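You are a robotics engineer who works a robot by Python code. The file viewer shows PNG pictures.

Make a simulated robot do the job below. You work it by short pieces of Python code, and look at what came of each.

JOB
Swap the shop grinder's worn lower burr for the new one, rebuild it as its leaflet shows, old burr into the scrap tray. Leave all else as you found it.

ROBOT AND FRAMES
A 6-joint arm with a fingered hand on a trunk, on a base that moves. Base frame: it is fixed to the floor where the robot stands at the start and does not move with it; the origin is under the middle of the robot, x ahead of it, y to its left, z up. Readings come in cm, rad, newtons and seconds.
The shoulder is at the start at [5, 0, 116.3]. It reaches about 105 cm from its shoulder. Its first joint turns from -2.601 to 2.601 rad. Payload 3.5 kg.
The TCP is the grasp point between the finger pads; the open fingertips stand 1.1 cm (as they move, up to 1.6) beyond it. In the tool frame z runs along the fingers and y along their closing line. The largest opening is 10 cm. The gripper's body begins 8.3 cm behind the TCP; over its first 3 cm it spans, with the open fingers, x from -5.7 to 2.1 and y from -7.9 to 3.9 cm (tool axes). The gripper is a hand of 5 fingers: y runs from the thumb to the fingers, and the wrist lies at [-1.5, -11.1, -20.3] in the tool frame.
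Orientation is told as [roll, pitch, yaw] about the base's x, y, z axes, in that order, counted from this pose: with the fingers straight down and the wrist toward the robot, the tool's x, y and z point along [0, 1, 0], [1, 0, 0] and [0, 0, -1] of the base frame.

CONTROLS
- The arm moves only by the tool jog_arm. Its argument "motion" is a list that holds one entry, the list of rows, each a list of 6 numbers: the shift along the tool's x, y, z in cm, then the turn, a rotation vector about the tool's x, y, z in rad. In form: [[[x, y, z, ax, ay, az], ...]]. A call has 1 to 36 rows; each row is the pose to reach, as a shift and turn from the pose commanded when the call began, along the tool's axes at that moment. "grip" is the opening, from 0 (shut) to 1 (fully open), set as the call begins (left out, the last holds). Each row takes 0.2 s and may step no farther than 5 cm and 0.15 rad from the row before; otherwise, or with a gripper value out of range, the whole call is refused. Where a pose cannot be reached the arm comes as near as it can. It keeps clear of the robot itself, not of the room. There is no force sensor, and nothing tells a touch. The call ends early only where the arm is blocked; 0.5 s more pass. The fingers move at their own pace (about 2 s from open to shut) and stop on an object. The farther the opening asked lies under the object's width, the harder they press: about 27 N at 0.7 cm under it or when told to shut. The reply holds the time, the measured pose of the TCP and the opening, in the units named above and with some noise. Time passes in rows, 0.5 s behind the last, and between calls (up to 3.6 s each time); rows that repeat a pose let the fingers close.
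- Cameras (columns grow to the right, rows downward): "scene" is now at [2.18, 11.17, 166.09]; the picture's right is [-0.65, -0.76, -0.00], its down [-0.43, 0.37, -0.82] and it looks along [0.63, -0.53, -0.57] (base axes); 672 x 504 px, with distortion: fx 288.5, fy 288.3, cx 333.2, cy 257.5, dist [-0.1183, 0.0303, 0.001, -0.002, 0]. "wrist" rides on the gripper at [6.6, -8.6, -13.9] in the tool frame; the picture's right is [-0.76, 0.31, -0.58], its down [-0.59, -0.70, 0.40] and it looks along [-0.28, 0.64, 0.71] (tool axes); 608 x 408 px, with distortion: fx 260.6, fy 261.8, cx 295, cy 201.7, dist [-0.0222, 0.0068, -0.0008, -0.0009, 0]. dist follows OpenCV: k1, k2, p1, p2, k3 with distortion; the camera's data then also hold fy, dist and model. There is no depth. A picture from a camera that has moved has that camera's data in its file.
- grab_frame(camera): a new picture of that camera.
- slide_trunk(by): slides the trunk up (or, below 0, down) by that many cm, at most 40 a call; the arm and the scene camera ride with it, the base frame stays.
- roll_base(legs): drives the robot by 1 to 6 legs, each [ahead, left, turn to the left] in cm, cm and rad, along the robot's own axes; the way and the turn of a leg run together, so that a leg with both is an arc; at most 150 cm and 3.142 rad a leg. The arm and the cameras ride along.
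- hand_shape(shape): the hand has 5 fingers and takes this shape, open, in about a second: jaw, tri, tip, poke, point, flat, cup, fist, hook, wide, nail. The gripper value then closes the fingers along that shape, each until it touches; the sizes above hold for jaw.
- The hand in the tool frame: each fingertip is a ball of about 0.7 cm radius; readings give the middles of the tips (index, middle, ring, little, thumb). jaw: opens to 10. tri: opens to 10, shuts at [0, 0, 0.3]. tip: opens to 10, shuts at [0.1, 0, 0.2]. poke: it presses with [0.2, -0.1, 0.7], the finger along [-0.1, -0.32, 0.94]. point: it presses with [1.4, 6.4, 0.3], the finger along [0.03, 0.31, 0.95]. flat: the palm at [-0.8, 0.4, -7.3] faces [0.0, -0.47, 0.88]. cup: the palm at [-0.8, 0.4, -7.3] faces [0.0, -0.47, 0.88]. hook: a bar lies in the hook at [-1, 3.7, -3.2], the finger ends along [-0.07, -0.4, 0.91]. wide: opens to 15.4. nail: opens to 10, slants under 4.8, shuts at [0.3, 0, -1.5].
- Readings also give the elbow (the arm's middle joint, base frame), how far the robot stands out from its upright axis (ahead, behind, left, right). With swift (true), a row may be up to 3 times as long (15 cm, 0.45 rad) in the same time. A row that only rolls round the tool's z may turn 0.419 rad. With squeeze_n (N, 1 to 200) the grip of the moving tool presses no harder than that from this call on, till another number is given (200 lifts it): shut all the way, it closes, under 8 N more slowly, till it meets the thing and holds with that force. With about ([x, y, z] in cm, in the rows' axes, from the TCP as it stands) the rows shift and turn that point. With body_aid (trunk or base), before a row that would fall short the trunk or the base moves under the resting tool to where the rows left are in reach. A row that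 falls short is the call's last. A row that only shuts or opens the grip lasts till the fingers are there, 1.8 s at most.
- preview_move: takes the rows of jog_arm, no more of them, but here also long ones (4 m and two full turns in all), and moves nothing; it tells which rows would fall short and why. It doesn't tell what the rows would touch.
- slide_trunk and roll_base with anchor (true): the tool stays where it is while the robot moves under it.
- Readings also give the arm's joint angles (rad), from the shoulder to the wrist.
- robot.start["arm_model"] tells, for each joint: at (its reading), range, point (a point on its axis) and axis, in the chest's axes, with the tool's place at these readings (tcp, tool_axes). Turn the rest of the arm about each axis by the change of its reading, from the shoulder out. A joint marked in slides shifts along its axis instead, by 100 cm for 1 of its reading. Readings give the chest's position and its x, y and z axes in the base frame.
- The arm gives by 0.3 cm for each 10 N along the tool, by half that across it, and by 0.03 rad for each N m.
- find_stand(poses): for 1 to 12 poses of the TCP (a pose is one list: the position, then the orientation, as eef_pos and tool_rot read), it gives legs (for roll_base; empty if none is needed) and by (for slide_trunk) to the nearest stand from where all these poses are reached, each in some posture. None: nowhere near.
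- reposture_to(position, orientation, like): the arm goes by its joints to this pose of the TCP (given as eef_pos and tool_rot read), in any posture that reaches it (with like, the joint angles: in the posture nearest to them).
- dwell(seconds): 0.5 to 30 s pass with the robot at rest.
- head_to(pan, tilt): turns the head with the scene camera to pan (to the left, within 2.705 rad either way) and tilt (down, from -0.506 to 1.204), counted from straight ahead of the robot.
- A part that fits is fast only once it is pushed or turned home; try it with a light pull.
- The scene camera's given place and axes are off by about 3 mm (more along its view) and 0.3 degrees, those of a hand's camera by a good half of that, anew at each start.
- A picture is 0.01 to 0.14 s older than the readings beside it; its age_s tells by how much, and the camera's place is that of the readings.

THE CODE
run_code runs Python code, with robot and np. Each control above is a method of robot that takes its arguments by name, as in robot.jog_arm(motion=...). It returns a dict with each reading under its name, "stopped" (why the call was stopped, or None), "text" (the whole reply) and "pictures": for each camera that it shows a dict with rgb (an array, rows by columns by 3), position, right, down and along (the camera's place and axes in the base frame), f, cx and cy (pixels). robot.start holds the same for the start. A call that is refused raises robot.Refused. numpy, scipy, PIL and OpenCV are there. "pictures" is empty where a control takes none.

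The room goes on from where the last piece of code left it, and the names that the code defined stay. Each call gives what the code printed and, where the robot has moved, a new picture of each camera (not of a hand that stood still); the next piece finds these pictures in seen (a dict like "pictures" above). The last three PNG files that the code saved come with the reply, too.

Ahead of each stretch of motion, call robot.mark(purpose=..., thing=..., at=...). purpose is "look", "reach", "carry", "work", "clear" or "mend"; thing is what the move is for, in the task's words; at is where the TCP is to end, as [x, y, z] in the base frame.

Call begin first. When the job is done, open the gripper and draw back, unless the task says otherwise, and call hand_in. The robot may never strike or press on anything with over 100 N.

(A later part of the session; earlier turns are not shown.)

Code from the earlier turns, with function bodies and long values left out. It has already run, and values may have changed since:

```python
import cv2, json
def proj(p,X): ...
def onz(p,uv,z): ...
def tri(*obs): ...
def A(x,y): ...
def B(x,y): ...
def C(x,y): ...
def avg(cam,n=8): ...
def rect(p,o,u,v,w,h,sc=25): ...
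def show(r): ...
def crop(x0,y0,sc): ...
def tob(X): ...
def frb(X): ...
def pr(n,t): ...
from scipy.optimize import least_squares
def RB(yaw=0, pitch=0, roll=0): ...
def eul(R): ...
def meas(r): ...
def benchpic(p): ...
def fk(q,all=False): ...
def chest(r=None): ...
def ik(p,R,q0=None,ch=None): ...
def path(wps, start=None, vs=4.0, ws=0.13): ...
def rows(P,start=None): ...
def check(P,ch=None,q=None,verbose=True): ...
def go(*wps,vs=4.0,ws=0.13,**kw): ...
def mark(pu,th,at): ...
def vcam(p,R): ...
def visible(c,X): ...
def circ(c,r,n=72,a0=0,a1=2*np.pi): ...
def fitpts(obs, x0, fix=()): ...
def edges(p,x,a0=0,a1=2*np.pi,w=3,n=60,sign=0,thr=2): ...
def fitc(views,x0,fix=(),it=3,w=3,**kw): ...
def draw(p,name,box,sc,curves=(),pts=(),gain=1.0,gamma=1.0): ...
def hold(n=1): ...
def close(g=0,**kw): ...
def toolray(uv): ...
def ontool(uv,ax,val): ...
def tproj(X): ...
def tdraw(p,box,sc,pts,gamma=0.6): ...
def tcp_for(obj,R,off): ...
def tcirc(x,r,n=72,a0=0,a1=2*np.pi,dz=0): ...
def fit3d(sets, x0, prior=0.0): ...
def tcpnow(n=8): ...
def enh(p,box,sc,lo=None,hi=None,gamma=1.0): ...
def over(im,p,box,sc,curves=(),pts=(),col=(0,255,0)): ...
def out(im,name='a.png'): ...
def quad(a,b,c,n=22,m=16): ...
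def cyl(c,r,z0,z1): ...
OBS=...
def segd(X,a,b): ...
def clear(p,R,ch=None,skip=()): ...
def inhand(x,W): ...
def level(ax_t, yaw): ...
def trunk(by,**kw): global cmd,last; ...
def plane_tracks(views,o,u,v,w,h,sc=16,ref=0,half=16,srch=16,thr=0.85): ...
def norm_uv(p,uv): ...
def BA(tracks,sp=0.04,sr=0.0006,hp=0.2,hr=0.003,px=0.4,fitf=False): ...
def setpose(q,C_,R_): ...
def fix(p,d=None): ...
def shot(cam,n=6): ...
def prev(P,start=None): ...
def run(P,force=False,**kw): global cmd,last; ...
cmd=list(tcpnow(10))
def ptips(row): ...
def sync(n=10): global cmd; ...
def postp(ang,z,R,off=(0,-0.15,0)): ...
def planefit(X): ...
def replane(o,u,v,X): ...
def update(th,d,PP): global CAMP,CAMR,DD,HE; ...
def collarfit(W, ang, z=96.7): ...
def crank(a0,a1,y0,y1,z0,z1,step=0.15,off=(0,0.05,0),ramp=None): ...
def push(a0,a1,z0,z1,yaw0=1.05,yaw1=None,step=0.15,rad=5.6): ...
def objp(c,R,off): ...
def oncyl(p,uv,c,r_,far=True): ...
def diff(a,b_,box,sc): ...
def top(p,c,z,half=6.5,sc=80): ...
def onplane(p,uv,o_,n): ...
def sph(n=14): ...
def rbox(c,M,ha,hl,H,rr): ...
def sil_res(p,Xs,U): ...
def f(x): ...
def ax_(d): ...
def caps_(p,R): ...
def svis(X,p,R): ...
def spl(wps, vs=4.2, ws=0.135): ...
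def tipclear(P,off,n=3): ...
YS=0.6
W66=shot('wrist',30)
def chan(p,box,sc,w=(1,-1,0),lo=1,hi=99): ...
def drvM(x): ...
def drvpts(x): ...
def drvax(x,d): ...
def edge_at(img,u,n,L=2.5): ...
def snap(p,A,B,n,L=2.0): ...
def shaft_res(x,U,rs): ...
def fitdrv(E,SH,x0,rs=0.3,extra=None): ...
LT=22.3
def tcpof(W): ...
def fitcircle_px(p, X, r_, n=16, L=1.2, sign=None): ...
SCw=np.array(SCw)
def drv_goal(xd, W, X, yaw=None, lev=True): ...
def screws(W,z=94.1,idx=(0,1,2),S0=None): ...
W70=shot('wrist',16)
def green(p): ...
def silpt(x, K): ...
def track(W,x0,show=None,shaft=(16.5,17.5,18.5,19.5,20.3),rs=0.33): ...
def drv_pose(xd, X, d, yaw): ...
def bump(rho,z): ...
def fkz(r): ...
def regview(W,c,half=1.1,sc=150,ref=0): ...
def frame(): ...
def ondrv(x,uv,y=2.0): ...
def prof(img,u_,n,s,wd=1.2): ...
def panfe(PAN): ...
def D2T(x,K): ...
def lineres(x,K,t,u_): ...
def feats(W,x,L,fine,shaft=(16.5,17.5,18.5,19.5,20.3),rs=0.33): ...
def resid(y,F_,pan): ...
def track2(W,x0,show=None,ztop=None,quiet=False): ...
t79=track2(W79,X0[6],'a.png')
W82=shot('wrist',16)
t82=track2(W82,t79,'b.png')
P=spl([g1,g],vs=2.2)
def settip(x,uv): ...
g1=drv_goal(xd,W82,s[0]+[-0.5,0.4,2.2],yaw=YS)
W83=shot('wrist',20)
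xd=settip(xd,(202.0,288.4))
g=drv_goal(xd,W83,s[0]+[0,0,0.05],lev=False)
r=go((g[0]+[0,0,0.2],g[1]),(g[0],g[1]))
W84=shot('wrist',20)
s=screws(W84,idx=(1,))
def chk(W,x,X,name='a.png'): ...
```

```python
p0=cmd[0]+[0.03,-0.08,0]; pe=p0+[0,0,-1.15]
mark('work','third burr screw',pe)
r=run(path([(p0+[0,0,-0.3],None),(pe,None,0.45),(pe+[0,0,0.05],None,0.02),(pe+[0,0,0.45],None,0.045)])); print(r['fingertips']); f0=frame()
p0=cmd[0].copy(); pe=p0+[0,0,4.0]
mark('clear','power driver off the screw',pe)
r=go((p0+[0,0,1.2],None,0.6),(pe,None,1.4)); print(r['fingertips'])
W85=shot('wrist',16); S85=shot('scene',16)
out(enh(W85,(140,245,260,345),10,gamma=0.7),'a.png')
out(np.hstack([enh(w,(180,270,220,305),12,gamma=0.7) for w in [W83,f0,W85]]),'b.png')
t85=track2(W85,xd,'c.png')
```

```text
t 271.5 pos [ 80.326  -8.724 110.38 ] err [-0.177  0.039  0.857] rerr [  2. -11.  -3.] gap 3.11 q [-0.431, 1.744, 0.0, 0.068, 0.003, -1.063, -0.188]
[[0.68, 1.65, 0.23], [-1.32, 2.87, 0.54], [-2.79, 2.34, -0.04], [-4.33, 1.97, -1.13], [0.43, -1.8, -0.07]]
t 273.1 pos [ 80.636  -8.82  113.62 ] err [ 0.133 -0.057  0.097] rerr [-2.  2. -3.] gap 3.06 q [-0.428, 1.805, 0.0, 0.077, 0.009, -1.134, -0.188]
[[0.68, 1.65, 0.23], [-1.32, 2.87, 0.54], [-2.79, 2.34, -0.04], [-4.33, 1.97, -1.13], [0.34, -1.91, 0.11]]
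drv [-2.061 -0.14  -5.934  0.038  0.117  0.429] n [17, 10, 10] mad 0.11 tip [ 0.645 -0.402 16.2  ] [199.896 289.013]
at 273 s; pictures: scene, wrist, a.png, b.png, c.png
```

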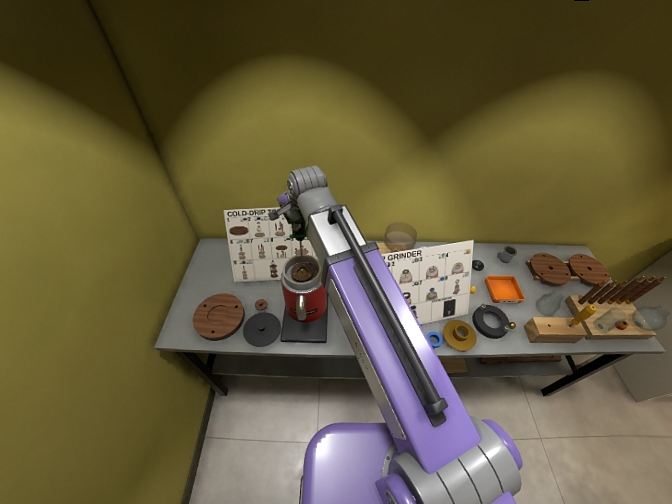

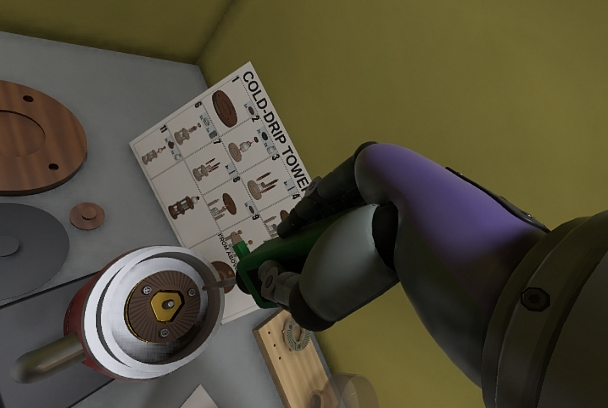

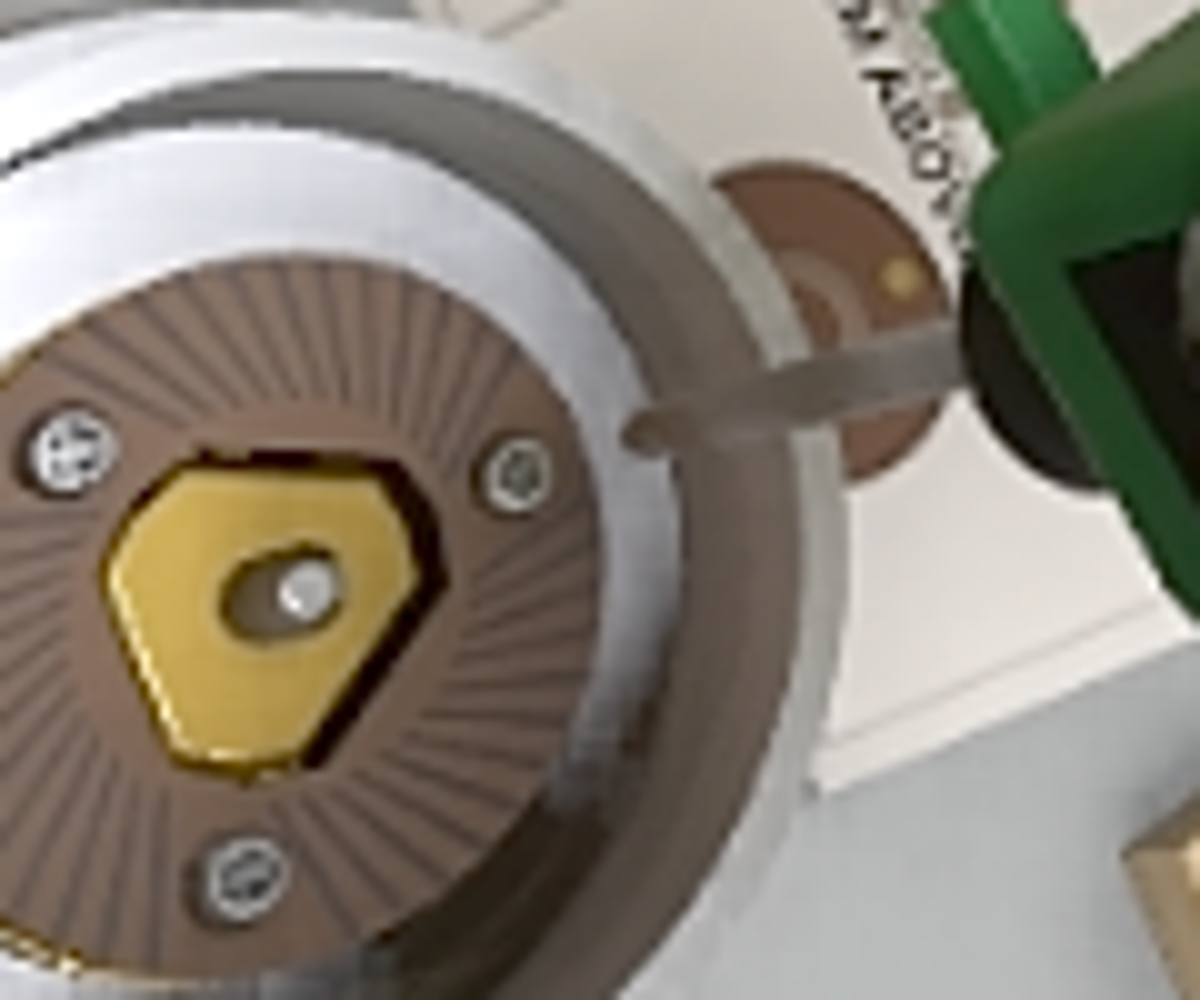

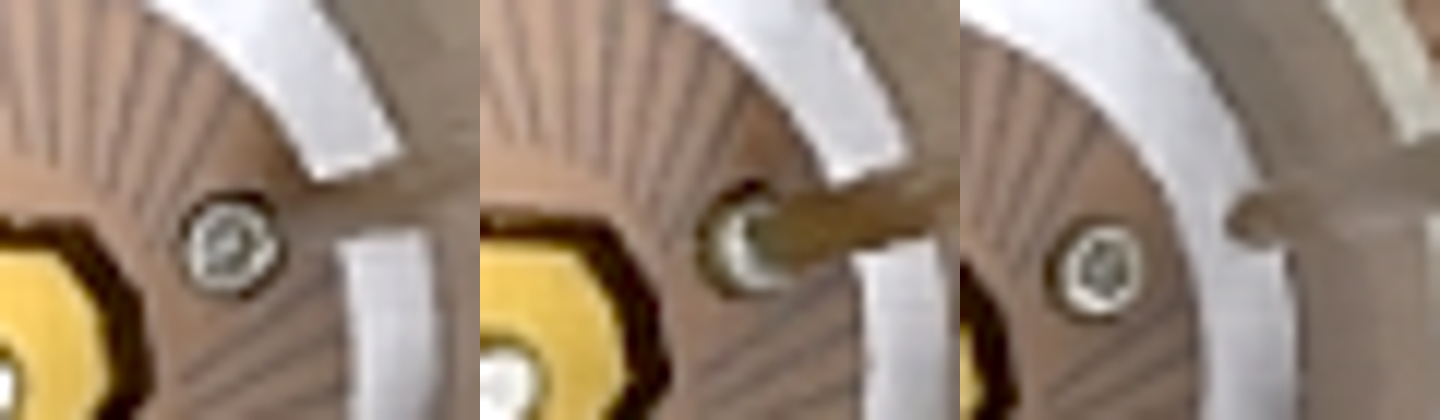

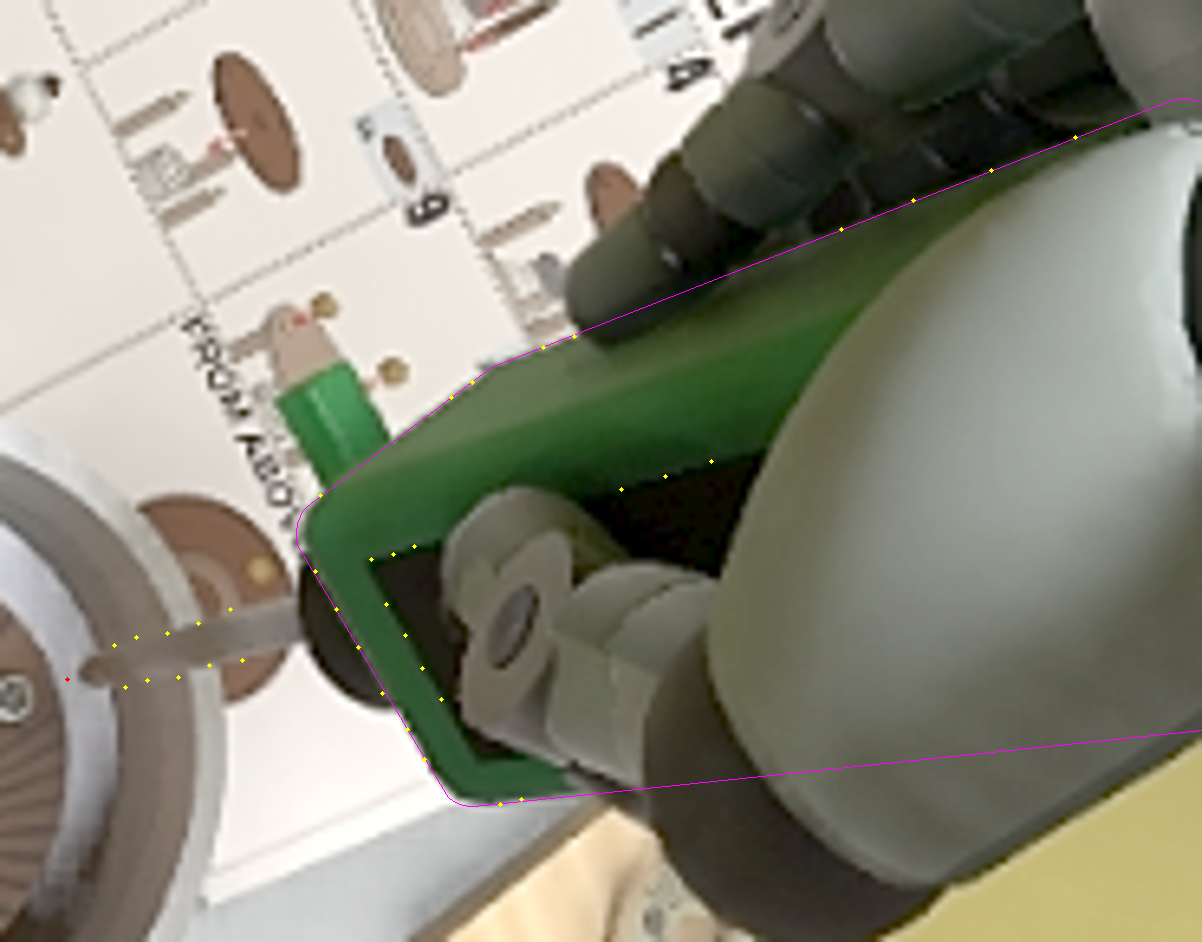

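```python
def studpos(W):
    return fitcircle_px(W,[78.5,-9.95,94.0],3.75,n=60,L=2.0)
def rimc(W):
    X,r_,sd=fitcircle_px(W,[78.5,-9.95,95.5],5.62,n=80,L=2.0,sign=1); return X
for nm,W in (('66',W66),('70',W70),('83',W83),('85',W85)):
    c,r_,sd=studpos(W); res=[]
    for i in range(3):
        off=SCw[i]-SCw.mean(0); best=None
        X=np.array([c[0]+off[0],c[1]+off[1],94.1]); 
        h=fitcircle_px(W,X+[0.08 if nm in('83','85') else 0,0,0],0.38,sign=-1)[0]
        o=W['position']; v=(X-o)[:2]; dz=(h-X)[:2]@v/(v@v)*(o[2]-94.1); lat=np.cross(v/np.linalg.norm(v),(h-X)[:2])
        res.append((round(dz,2),round(float(lat),2)))
    print(nm,c,round(r_,2),round(sd,3),res)
out(np.hstack([np.clip(255*(top(W,studpos(W)[0],94.0,half=4.2,sc=80)/170.)**0.8,0,255).astype(np.uint8) for W in (W70,W85)]),'a.png')
```

```text
66 [78.491 -9.935 94.   ] 3.85 0.068 [(np.float64(0.12), 0.03), (np.float64(0.07), 0.03), (np.float64(0.08), 0.04)]
70 [78.389 -9.957 94.   ] 3.83 0.086 [(np.float64(0.19), -0.02), (np.float64(0.05), -0.02), (np.float64(0.17), 0.04)]
83 [78.503 -9.993 94.   ] 3.84 0.038 [(np.float64(0.47), -0.04), (np.float64(0.07), -0.0), (np.float64(0.54), 0.03)]
85 [ 78.467 -10.121  94.   ] 3.83 0.046 [(np.float64(0.55), -0.02), (np.float64(0.38), -0.02), (np.float64(0.58), 0.03)]
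at 273 s; pictures: a.png
```

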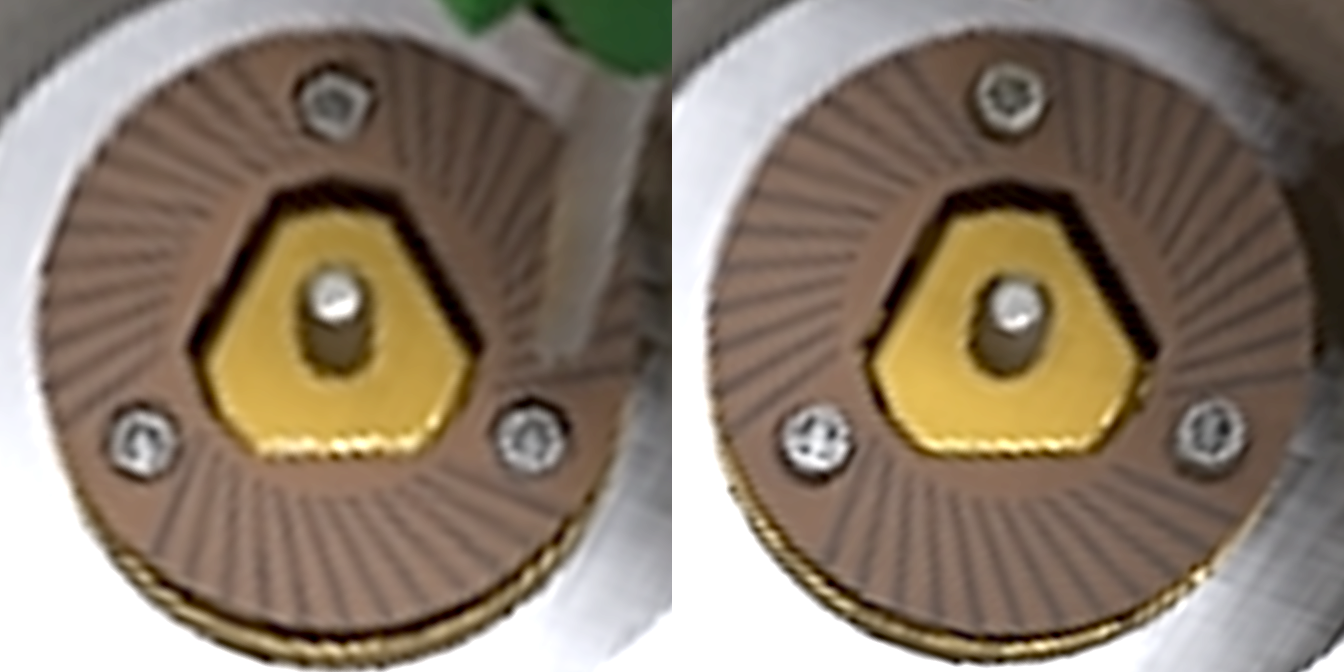

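```python
from scipy.ndimage import gaussian_filter
SCL=60;HF=4.2
def rimg(W,c): 
    g=top(W,c,94.0,half=HF,sc=SCL).astype(np.float32).mean(2); return g
yy,xx=np.mgrid[:int(2*HF*SCL),:int(2*HF*SCL)]; Aa=HF-yy/SCL; Ll=HF-xx/SCL; RR_=np.hypot(Aa,Ll)
offs=SCw-SCw.mean(0)
msk=(RR_>2.3)&(RR_<3.55)&~((Ll<-1.5)&(Aa>-1.2))
for o_ in offs: msk&=np.hypot(Aa-o_[0],Ll-o_[1])>0.8
def hp(g): return (g-gaussian_filter(g,12))/(gaussian_filter(g,20)+5)
ref=hp(rimg(W66,studpos(W66)[0]))
def register(W):
    c=studpos(W)[0]
    for it in range(2):
        g=hp(rimg(W,c)); best=[]
        for dy in range(-9,10):
            for dx in range(-9,10): best.append(((np.roll(g,(dy,dx),(0,1))*ref)[msk].sum(),dy,dx))
        _,dy,dx=max(best); c=c+np.array([dy/SCL,dx/SCL,0])
    return c
def headpos(W,c,i):
    g=top(W,c+offs[i],94.0,half=0.9,sc=100).astype(float); g=g[...,2]   # blue: steel is bright, burr dark
    y_,x_=np.mgrid[-45:46,-45:46]; rr=np.hypot(x_,y_)/100; T=np.exp(-((rr-0.31)/0.06)**2); T-=T.mean()
    m=cv2.matchTemplate(np.sqrt(g).astype(np.float32),T.astype(np.float32),cv2.TM_CCORR); iy,ix=np.unravel_index(m.argmax(),m.shape)
    return np.array([0.9-(iy+45)/100,0.9-(ix+45)/100])
for nm in (66,70,72,79,80,82,83,85):
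    W=globals()['W%d'%nm]; c=register(W); res=[]
    for i in range(3):
        d=headpos(W,c,i); v=(c+offs[i]-W['position'])[:2]; res.append((round(float(d@v/(v@v)*(W['position'][2]-94)),2),round(float(np.cross(v/np.linalg.norm(v),d)),2)))
    print(nm,c,res)
```

```text
66 [78.491 -9.935 94.   ] [(0.25, 0.04), (0.18, 0.03), (0.17, 0.04)]
70 [78.389 -9.99  94.   ] [(0.34, 0.01), (0.15, 0.02), (0.26, 0.07)]
72 [78.492 -9.889 94.   ] [(0.27, 0.05), (0.18, 0.0), (0.16, 0.04)]
79 [78.516 -9.999 94.   ] [(0.26, 0.03), (0.15, 0.02), (0.7, 0.07)]
80 [ 78.452 -10.093  94.   ] [(0.16, 0.08), (0.05, 0.05), (0.6, 0.08)]
82 [ 78.548 -10.049  94.   ] [(0.73, 0.05), (0.11, 0.06), (0.57, 0.11)]
83 [ 78.487 -10.043  94.   ] [(0.62, 0.02), (0.19, 0.05), (0.61, 0.08)]
85 [ 78.451 -10.171  94.   ] [(0.66, 0.04), (0.48, 0.02), (0.58, 0.08)]
at 273 s; pictures: none, as the robot has not moved
```

```python
xd=settip(t85,(202.3,288.2)); print(xd,drvax(xd,LT))
HB=np.array([67.7,-99.6,78.85]); YB=xd[5]-np.pi/2
hv=drv_pose(xd,HB+[0,0,1.5],LT,YB)
P=spl([drv_pose(xd,[81,-15,101],LT,0.5),drv_pose(xd,[80,-30,102.7],LT,0.25),drv_pose(xd,[77,-58,101],LT,-0.3),drv_pose(xd,[70.5,-88,92],LT,-0.95),drv_pose(xd,HB+[0,0.5,5],LT,YB),hv])
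print(len(P)); check(P); print(min(tipclear(P[2:],drvax(xd,LT)))); print([clear(*p)[0] for p in P[-6:]])
mark('carry','power driver back to its block',hv[0])
r=run(P); print(r['fingertips'])
W86=shot('wrist',16); t86=track2(W86,xd,'b.png')
hb=fitcircle_px(W86,HB,0.5,sign=1,L=2.5); print(hb); tw=chk(W86,xd,hb[0])
```

```text
[-1.991 -0.216 -5.943  0.023  0.108  0.429] [ 0.456 -0.197 16.223]
24
23 / 24 [ 68.994 -99.239  96.525] q [ 0.886  1.507  0.     0.188 -0.313 -0.922  0.353]  []
(4.6, 'shop')
[(21.1, 'drivers', 'palm'), (18.1, 'drivers', 'palm'), (15.5, 'drivers', 'palm'), (13.1, 'drivers', 'palm'), (10.1, 'drivers', 'palm'), (6.0, 'drivers', 'palm')]
t 279.1 pos [ 69.337 -99.076  96.54 ] err [0.343 0.162 0.015] rerr [-4. -2.  4.] gap 2.99 q [0.878, 1.51, 0.0, 0.187, -0.319, -0.922, 0.358]
[[0.7, 1.46, 0.2], [-1.33, 3.01, 0.5], [-2.77, 2.4, 0.03], [-4.33, 1.97, -1.13], [0.47, -1.8, -0.06]]
drv [-2.349 -0.177 -5.678  0.028  0.153  0.43 ] n [13, 11, 10] mad 0.11 tip [ 1.074 -0.066 16.357] [197.74  284.512]
(array([ 67.734, -99.505,  78.85 ]), np.float64(0.5368477596970123), np.float64(0.015245267138500699))
tip-target [0.333 0.047 1.598] axis [ 0.001 -0.001] pt-cmd [0.374 0.125 0.098]
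[190 270 238 302]
at 279 s; pictures: scene, wrist, b.png, a.png
```

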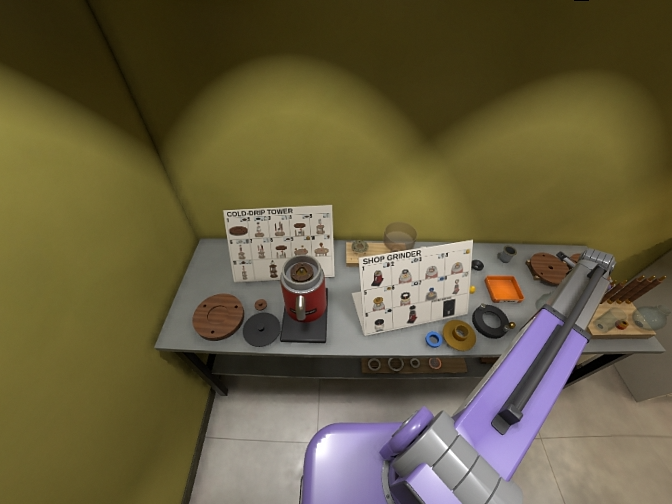

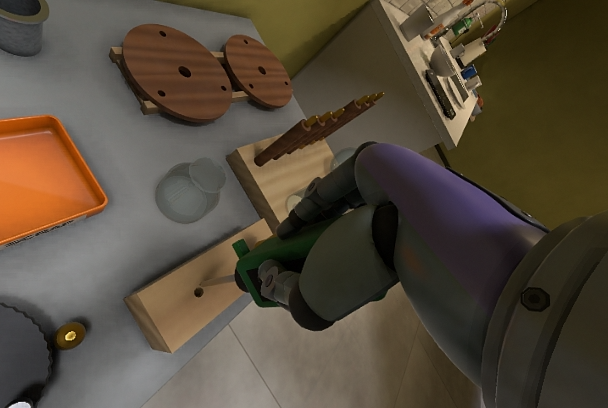

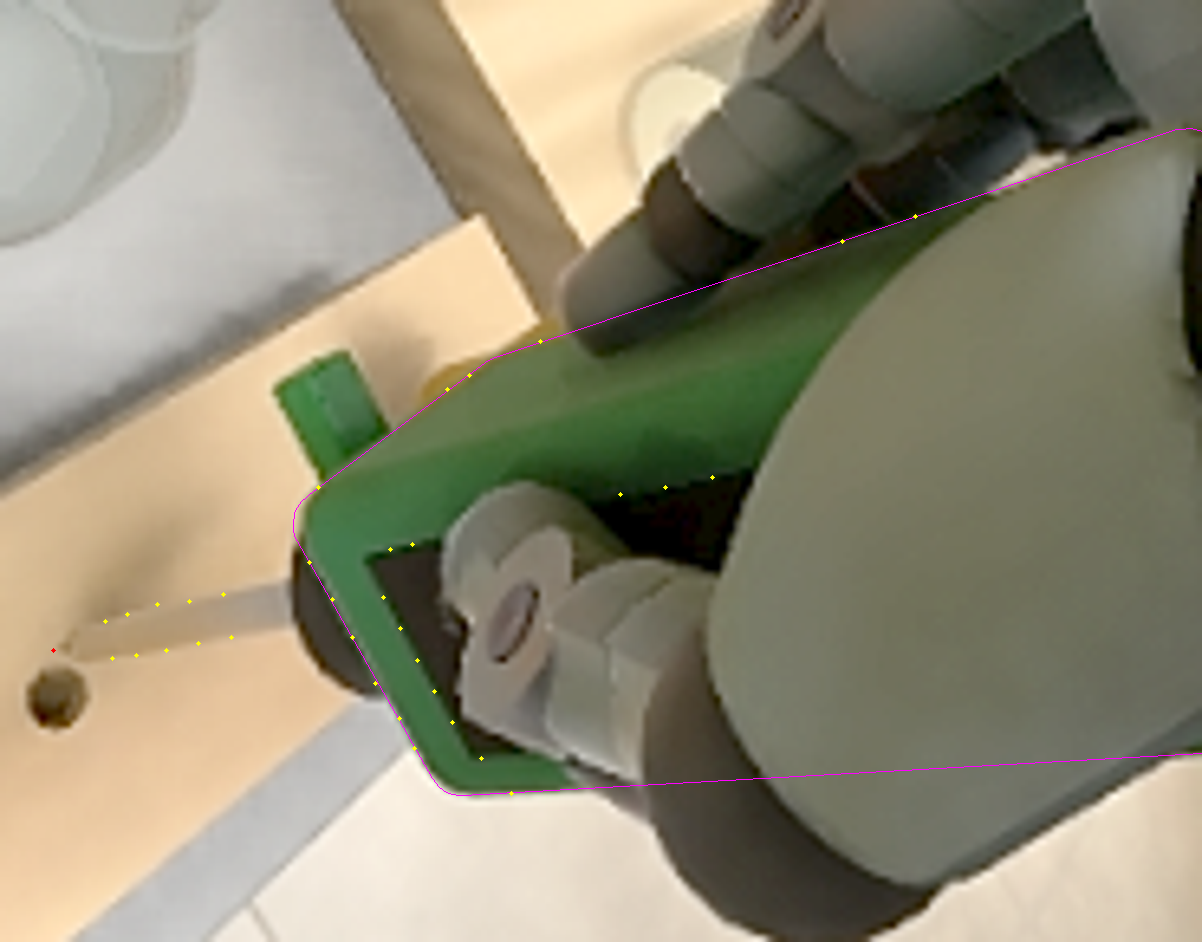

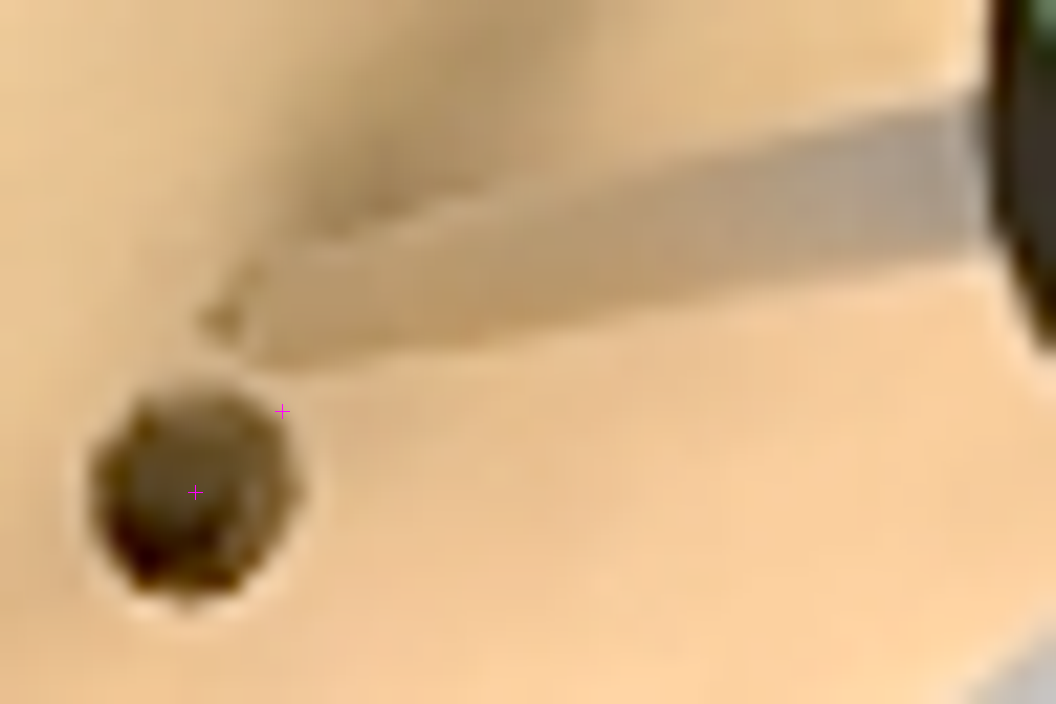

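```python
xd=settip(t86,(199.4,284.1)); print(xd,drvax(xd,LT))
g=drv_goal(xd,W86,hb[0]+[0,0,0.45]); print(g[0]-cmd[0])
r=go((g[0],g[1],0.8)); print(r['fingertips'])
W87=shot('wrist',12); t87=track2(W87,t86)
h2=fitcircle_px(W87,hb[0],0.53,sign=1,L=1.5); print(h2); tw=chk(W87,xd,h2[0])
```

```text
[-2.299 -0.225 -5.686  0.018  0.146  0.43 ] [ 0.936  0.065 16.377]
[-0.257  0.083 -0.984]
t 280.2 pos [ 68.96 -99.    95.53] err [ 0.222  0.155 -0.011] rerr [-2. -3.  5.] gap 2.93 q [0.873, 1.496, 0.0, 0.188, -0.354, -0.93, 0.365]
[[0.69, 1.52, 0.16], [-1.35, 2.86, 0.53], [-2.82, 2.28, -0.03], [-4.33, 1.97, -1.13], [0.56, -1.81, -0.01]]
drv [-2.285 -0.273 -5.748  0.024  0.159  0.454] n [13, 12, 10] mad 0.12 tip [ 1.245  0.    16.269] [196.978 283.04 ]
(array([ 67.813, -99.533,  78.85 ]), np.float64(0.528109857807206), np.float64(0.060311053242064455))
tip-target [-0.162 -0.039  0.411] axis [-0.     0.002] pt-cmd [0.288 0.094 0.058]
[187 266 235 298]
at 280 s; pictures: scene, wrist, a.png
```

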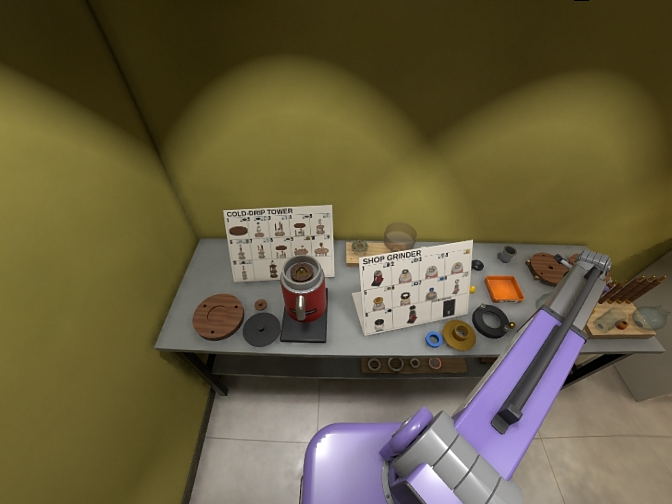

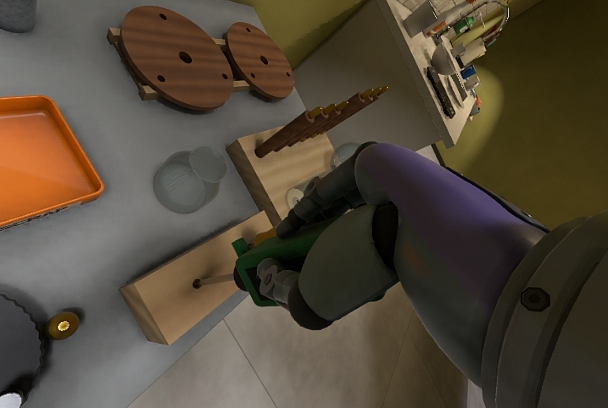

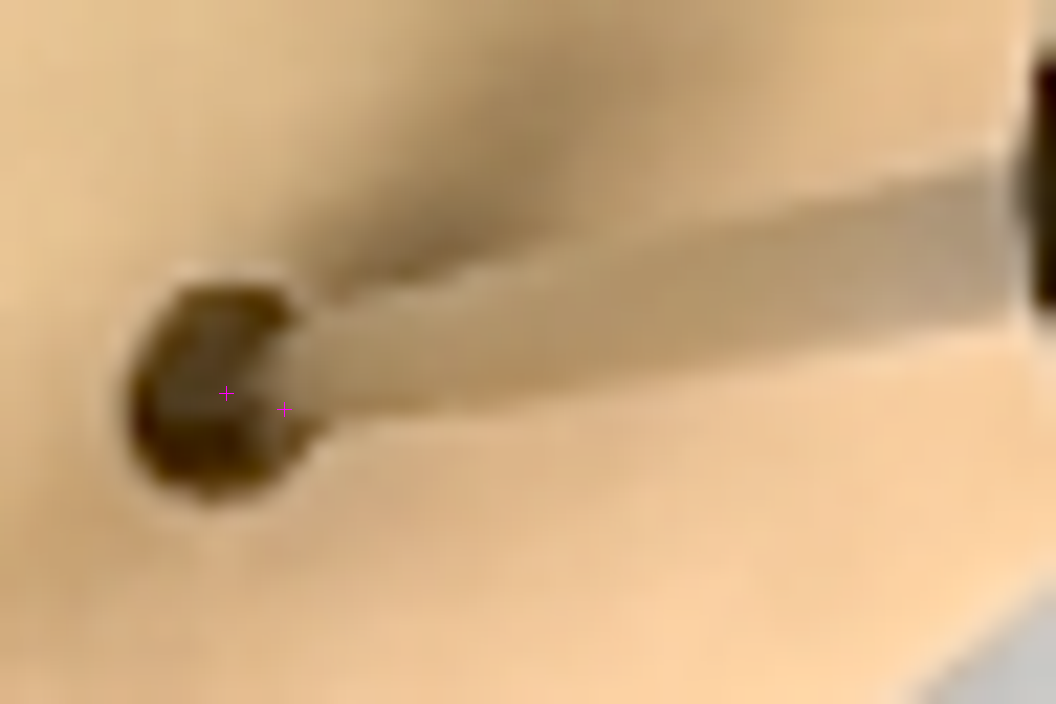

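```python
p0=cmd[0].copy(); pe=p0+[0,0,-7.1]
mark('carry','power driver into its block',pe)
r=go((p0+[0,0,-1.2],None,0.6),(p0+[0,0,-6.3],None,1.7),(pe,None,0.4)); print(r['fingertips'])
W88=shot('wrist',8); t88=track2(W88,t87,'a.png'); pt,Rt=tcpof(W88); print(pt+Rt@drvax(t88,0),pt+Rt@drvax(t88,LT))
```

```text
t 281.9 pos [ 68.818 -99.084  88.54 ] err [0.08  0.072 0.099] rerr [-3. -3.  5.] gap 2.93 q [0.874, 1.393, 0.0, 0.195, -0.384, -0.833, 0.412]
[[0.69, 1.52, 0.16], [-1.25, 3.04, 0.51], [-2.7, 2.43, 0.01], [-4.33, 1.97, -1.13], [0.48, -1.85, 0.0]]
drv [-2.415 -0.177 -5.669  0.031  0.171  0.446] n [13, 12, 10] mad 0.18 tip [ 1.397 -0.01  16.302] [195.642 282.474]
[ 67.462 -99.601  94.635] [ 67.956 -99.322  72.342]
at 282 s; pictures: scene, wrist, a.png
```

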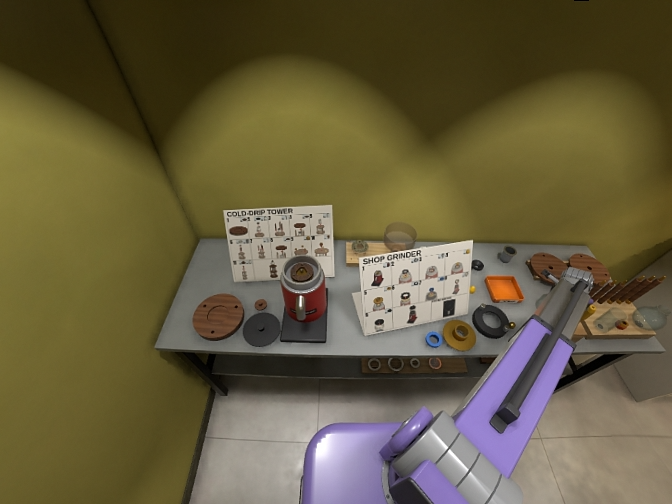

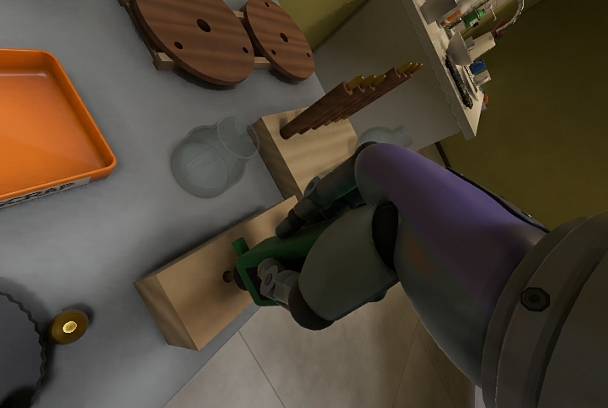

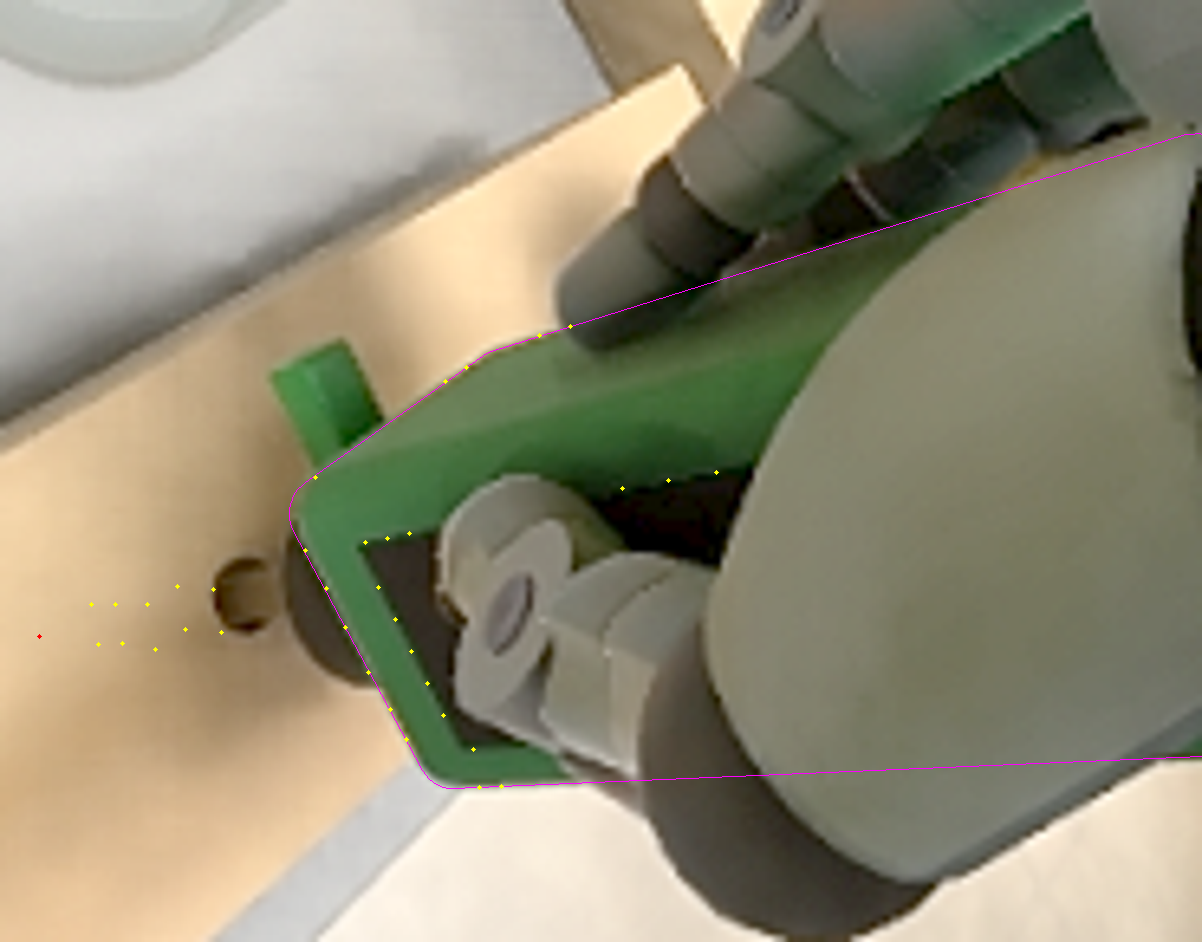

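```python
p0=cmd[0].copy()
mark('clear','power driver',p0+[0,0,11])
r=run([(p0+[0,0,-0.15],cmd[1])]*4,grip=0.7); print(r['fingertips'])
W89=frame()
r=go((p0+[0,0,4],None,2.0),(p0+[0,0,11],None,3.5)); print(r['fingertips'])
W90=shot('wrist',8); out(enh(W90,(100,130,400,380),4,gamma=0.7),'a.png')
```

```text
t 283.1 pos [ 68.757 -99.196  88.41 ] err [ 0.019 -0.04   0.119] rerr [-2. -1.  5.] gap 6.45 q [0.876, 1.391, 0.0, 0.197, -0.384, -0.833, 0.41]
[[0.56, 3.97, 0.47], [-1.05, 4.04, 0.5], [-2.79, 3.77, 0.0], [-4.29, 3.75, -1.4], [0.09, -3.76, 0.22]]
t 284.7 pos [ 68.816 -99.325  99.4  ] err [ 0.078 -0.169 -0.041] rerr [-2. -1.  5.] gap 7.01 q [0.876, 1.553, 0.0, 0.187, -0.339, -0.984, 0.337]
[[0.58, 4.16, 0.26], [-1.04, 4.15, 0.38], [-2.78, 4.21, 0.01], [-4.34, 4.2, -1.47], [0.01, -4.24, 0.4]]
at 285 s; pictures: scene, wrist, a.png
```

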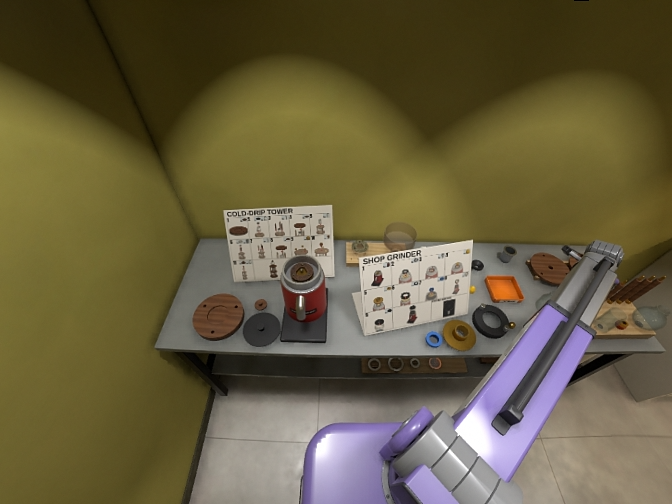

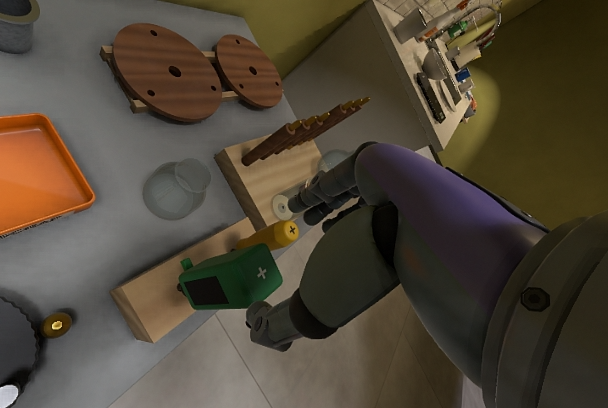

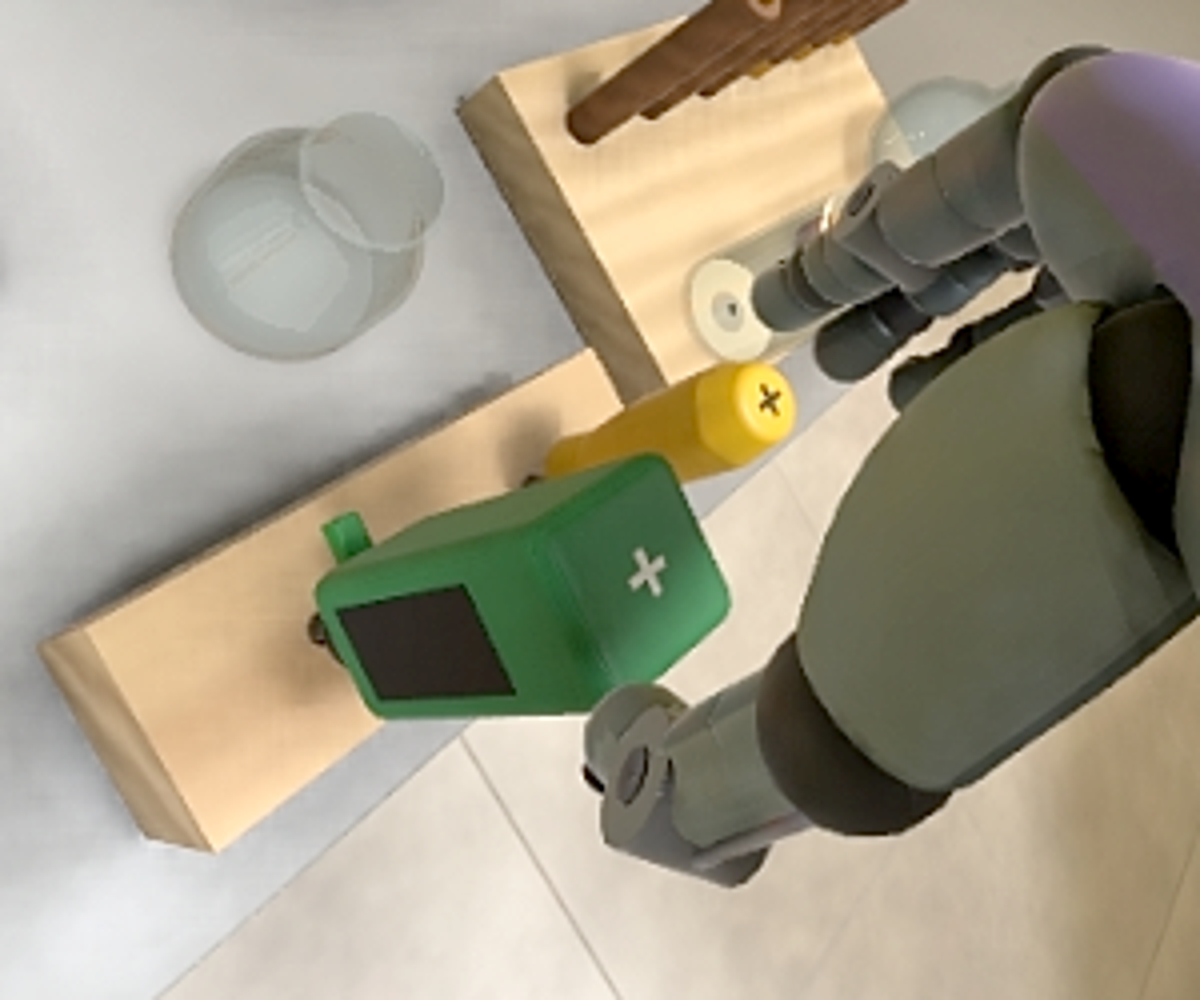

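```python
mark('reach','first burr screw',[77.2,-12.4,101])
r=robot.hand_shape(shape='nail'); last=r; print(r['fingertips'],r['finger_gap'])
for yaw in (-0.6,-0.3,0,0.3,0.5,0.8,1.1,1.4):
    print(yaw,[ (lambda o:(o[0][3].round(3),o[1]))(ik(np.r_[s_[:2],93.3],RB(yaw))) for s_ in SCw], ik(np.array([101.45,-30.3,73.9]),RB(yaw)), clear(np.array([101.45,-30.3,73.9]),RB(yaw)))
```

```text
[[0.11, 5.51, -0.05], [-0.88, -0.8, -2.42], [-2.43, -1.55, -3.79], [-3.48, -1.43, -3.98], [0.0, -5.8, 0.37]] 9.92
-0.6 [(np.float64(0.102), []), (np.float64(0.122), []), (np.float64(0.073), [])] (array([-0.167,  1.209,  0.   ,  0.277, -0.621, -0.821,  1.127]), []) [(-3.5, 'shop', 'inner'), (-1.2, 'shop', 'fore')]
-0.3 [(np.float64(0.074), []), (np.float64(0.096), []), (np.float64(0.047), [])] (array([-0.124,  1.201,  0.   ,  0.262, -0.44 , -0.65 ,  0.721]), []) [(-3.5, 'shop', 'inner'), (-2.4, 'shop', 'fore')]
0 [(np.float64(0.055), []), (np.float64(0.078), []), (np.float64(0.03), [])] (array([-0.076,  1.199,  0.   ,  0.258, -0.108, -0.557,  0.168]), []) [(-3.8, 'shop', 'inner'), (-2.8, 'shop', 'fore')]
0.3 [(np.float64(0.046), []), (np.float64(0.072), []), (np.float64(0.024), [])] (array([-0.028,  1.203,  0.   ,  0.265,  0.274, -0.589, -0.433]), []) [(-3.5, 'shop', 'inner'), (-2.5, 'shop', 'fore')]
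0.5 [(np.float64(0.047), []), (np.float64(0.074), []), (np.float64(0.026), [])] (array([-0.   ,  1.208,  0.   ,  0.275,  0.464, -0.671, -0.768]), []) [(-3.3, 'shop', 'inner'), (-2.2, 'shop', 'fore')]
0.8 [(np.float64(0.057), []), (np.float64(0.087), []), (np.float64(0.04), [])] (array([ 0.033,  1.219,  0.   ,  0.297,  0.625, -0.845, -1.148]), []) [(-3.7, 'shop', 'inner'), (-1.0, 'shop', 'fore')]
1.1 [(np.float64(0.078), []), (np.float64(0.11), []), (np.float64(0.063), [])] (array([ 0.053,  1.232,  0.   ,  0.325,  0.685, -1.04 , -1.434]), []) [(-4.0, 'shop', 'inner'), (1.4, 'shop', 'fore')]
1.4 [(np.float64(0.107), []), (np.float64(0.14), []), (np.float64(0.093), [])] (array([ 0.059,  1.245,  0.   ,  0.357,  0.685, -1.234, -1.671]), [3]) [(-3.1, 'shop', 'inner'), (4.4, 'shop', 'fore')]
at 286 s; pictures: scene, wrist
```

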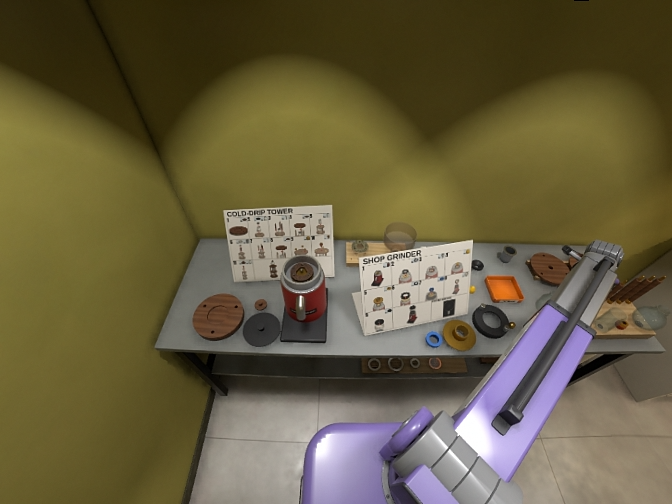

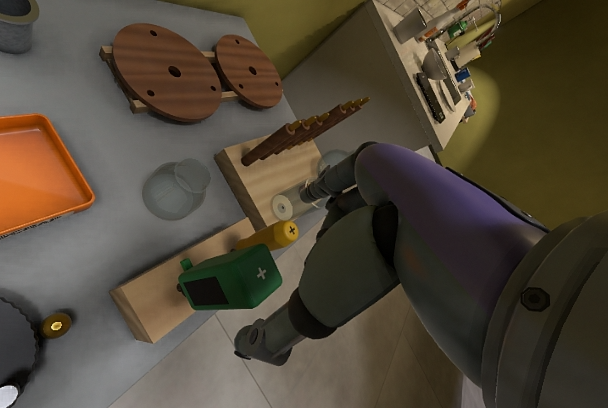

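```python
print({k:v.shape for k,v in OBS.items()})
for k in ('shop','cold','grinder'): print(k,OBS[k].min(0),OBS[k].max(0))
c0,Rch0=chest(); print(c0,Rch0)
```

```text
{'shop': (352, 3), 'cold': (352, 3), 'grinder': (324, 3), 'wall': (1800, 3), 'drivers': (432, 3)}
shop [ 66.8 -72.8  72.4] [ 90.8 -28.2  98.6]
cold [ 89.7 -20.3  72.4] [109.3  22.8  98.6]
grinder [ 71.665 -16.754  73.   ] [85.6   -2.786 96.5  ]
[ 16.83  -38.506 121.03 ] [[ 1.    -0.019  0.   ]
 [ 0.019  1.    -0.001]
 [-0.     0.001  1.   ]]
at 286 s; pictures: none, as the robot has not moved
```

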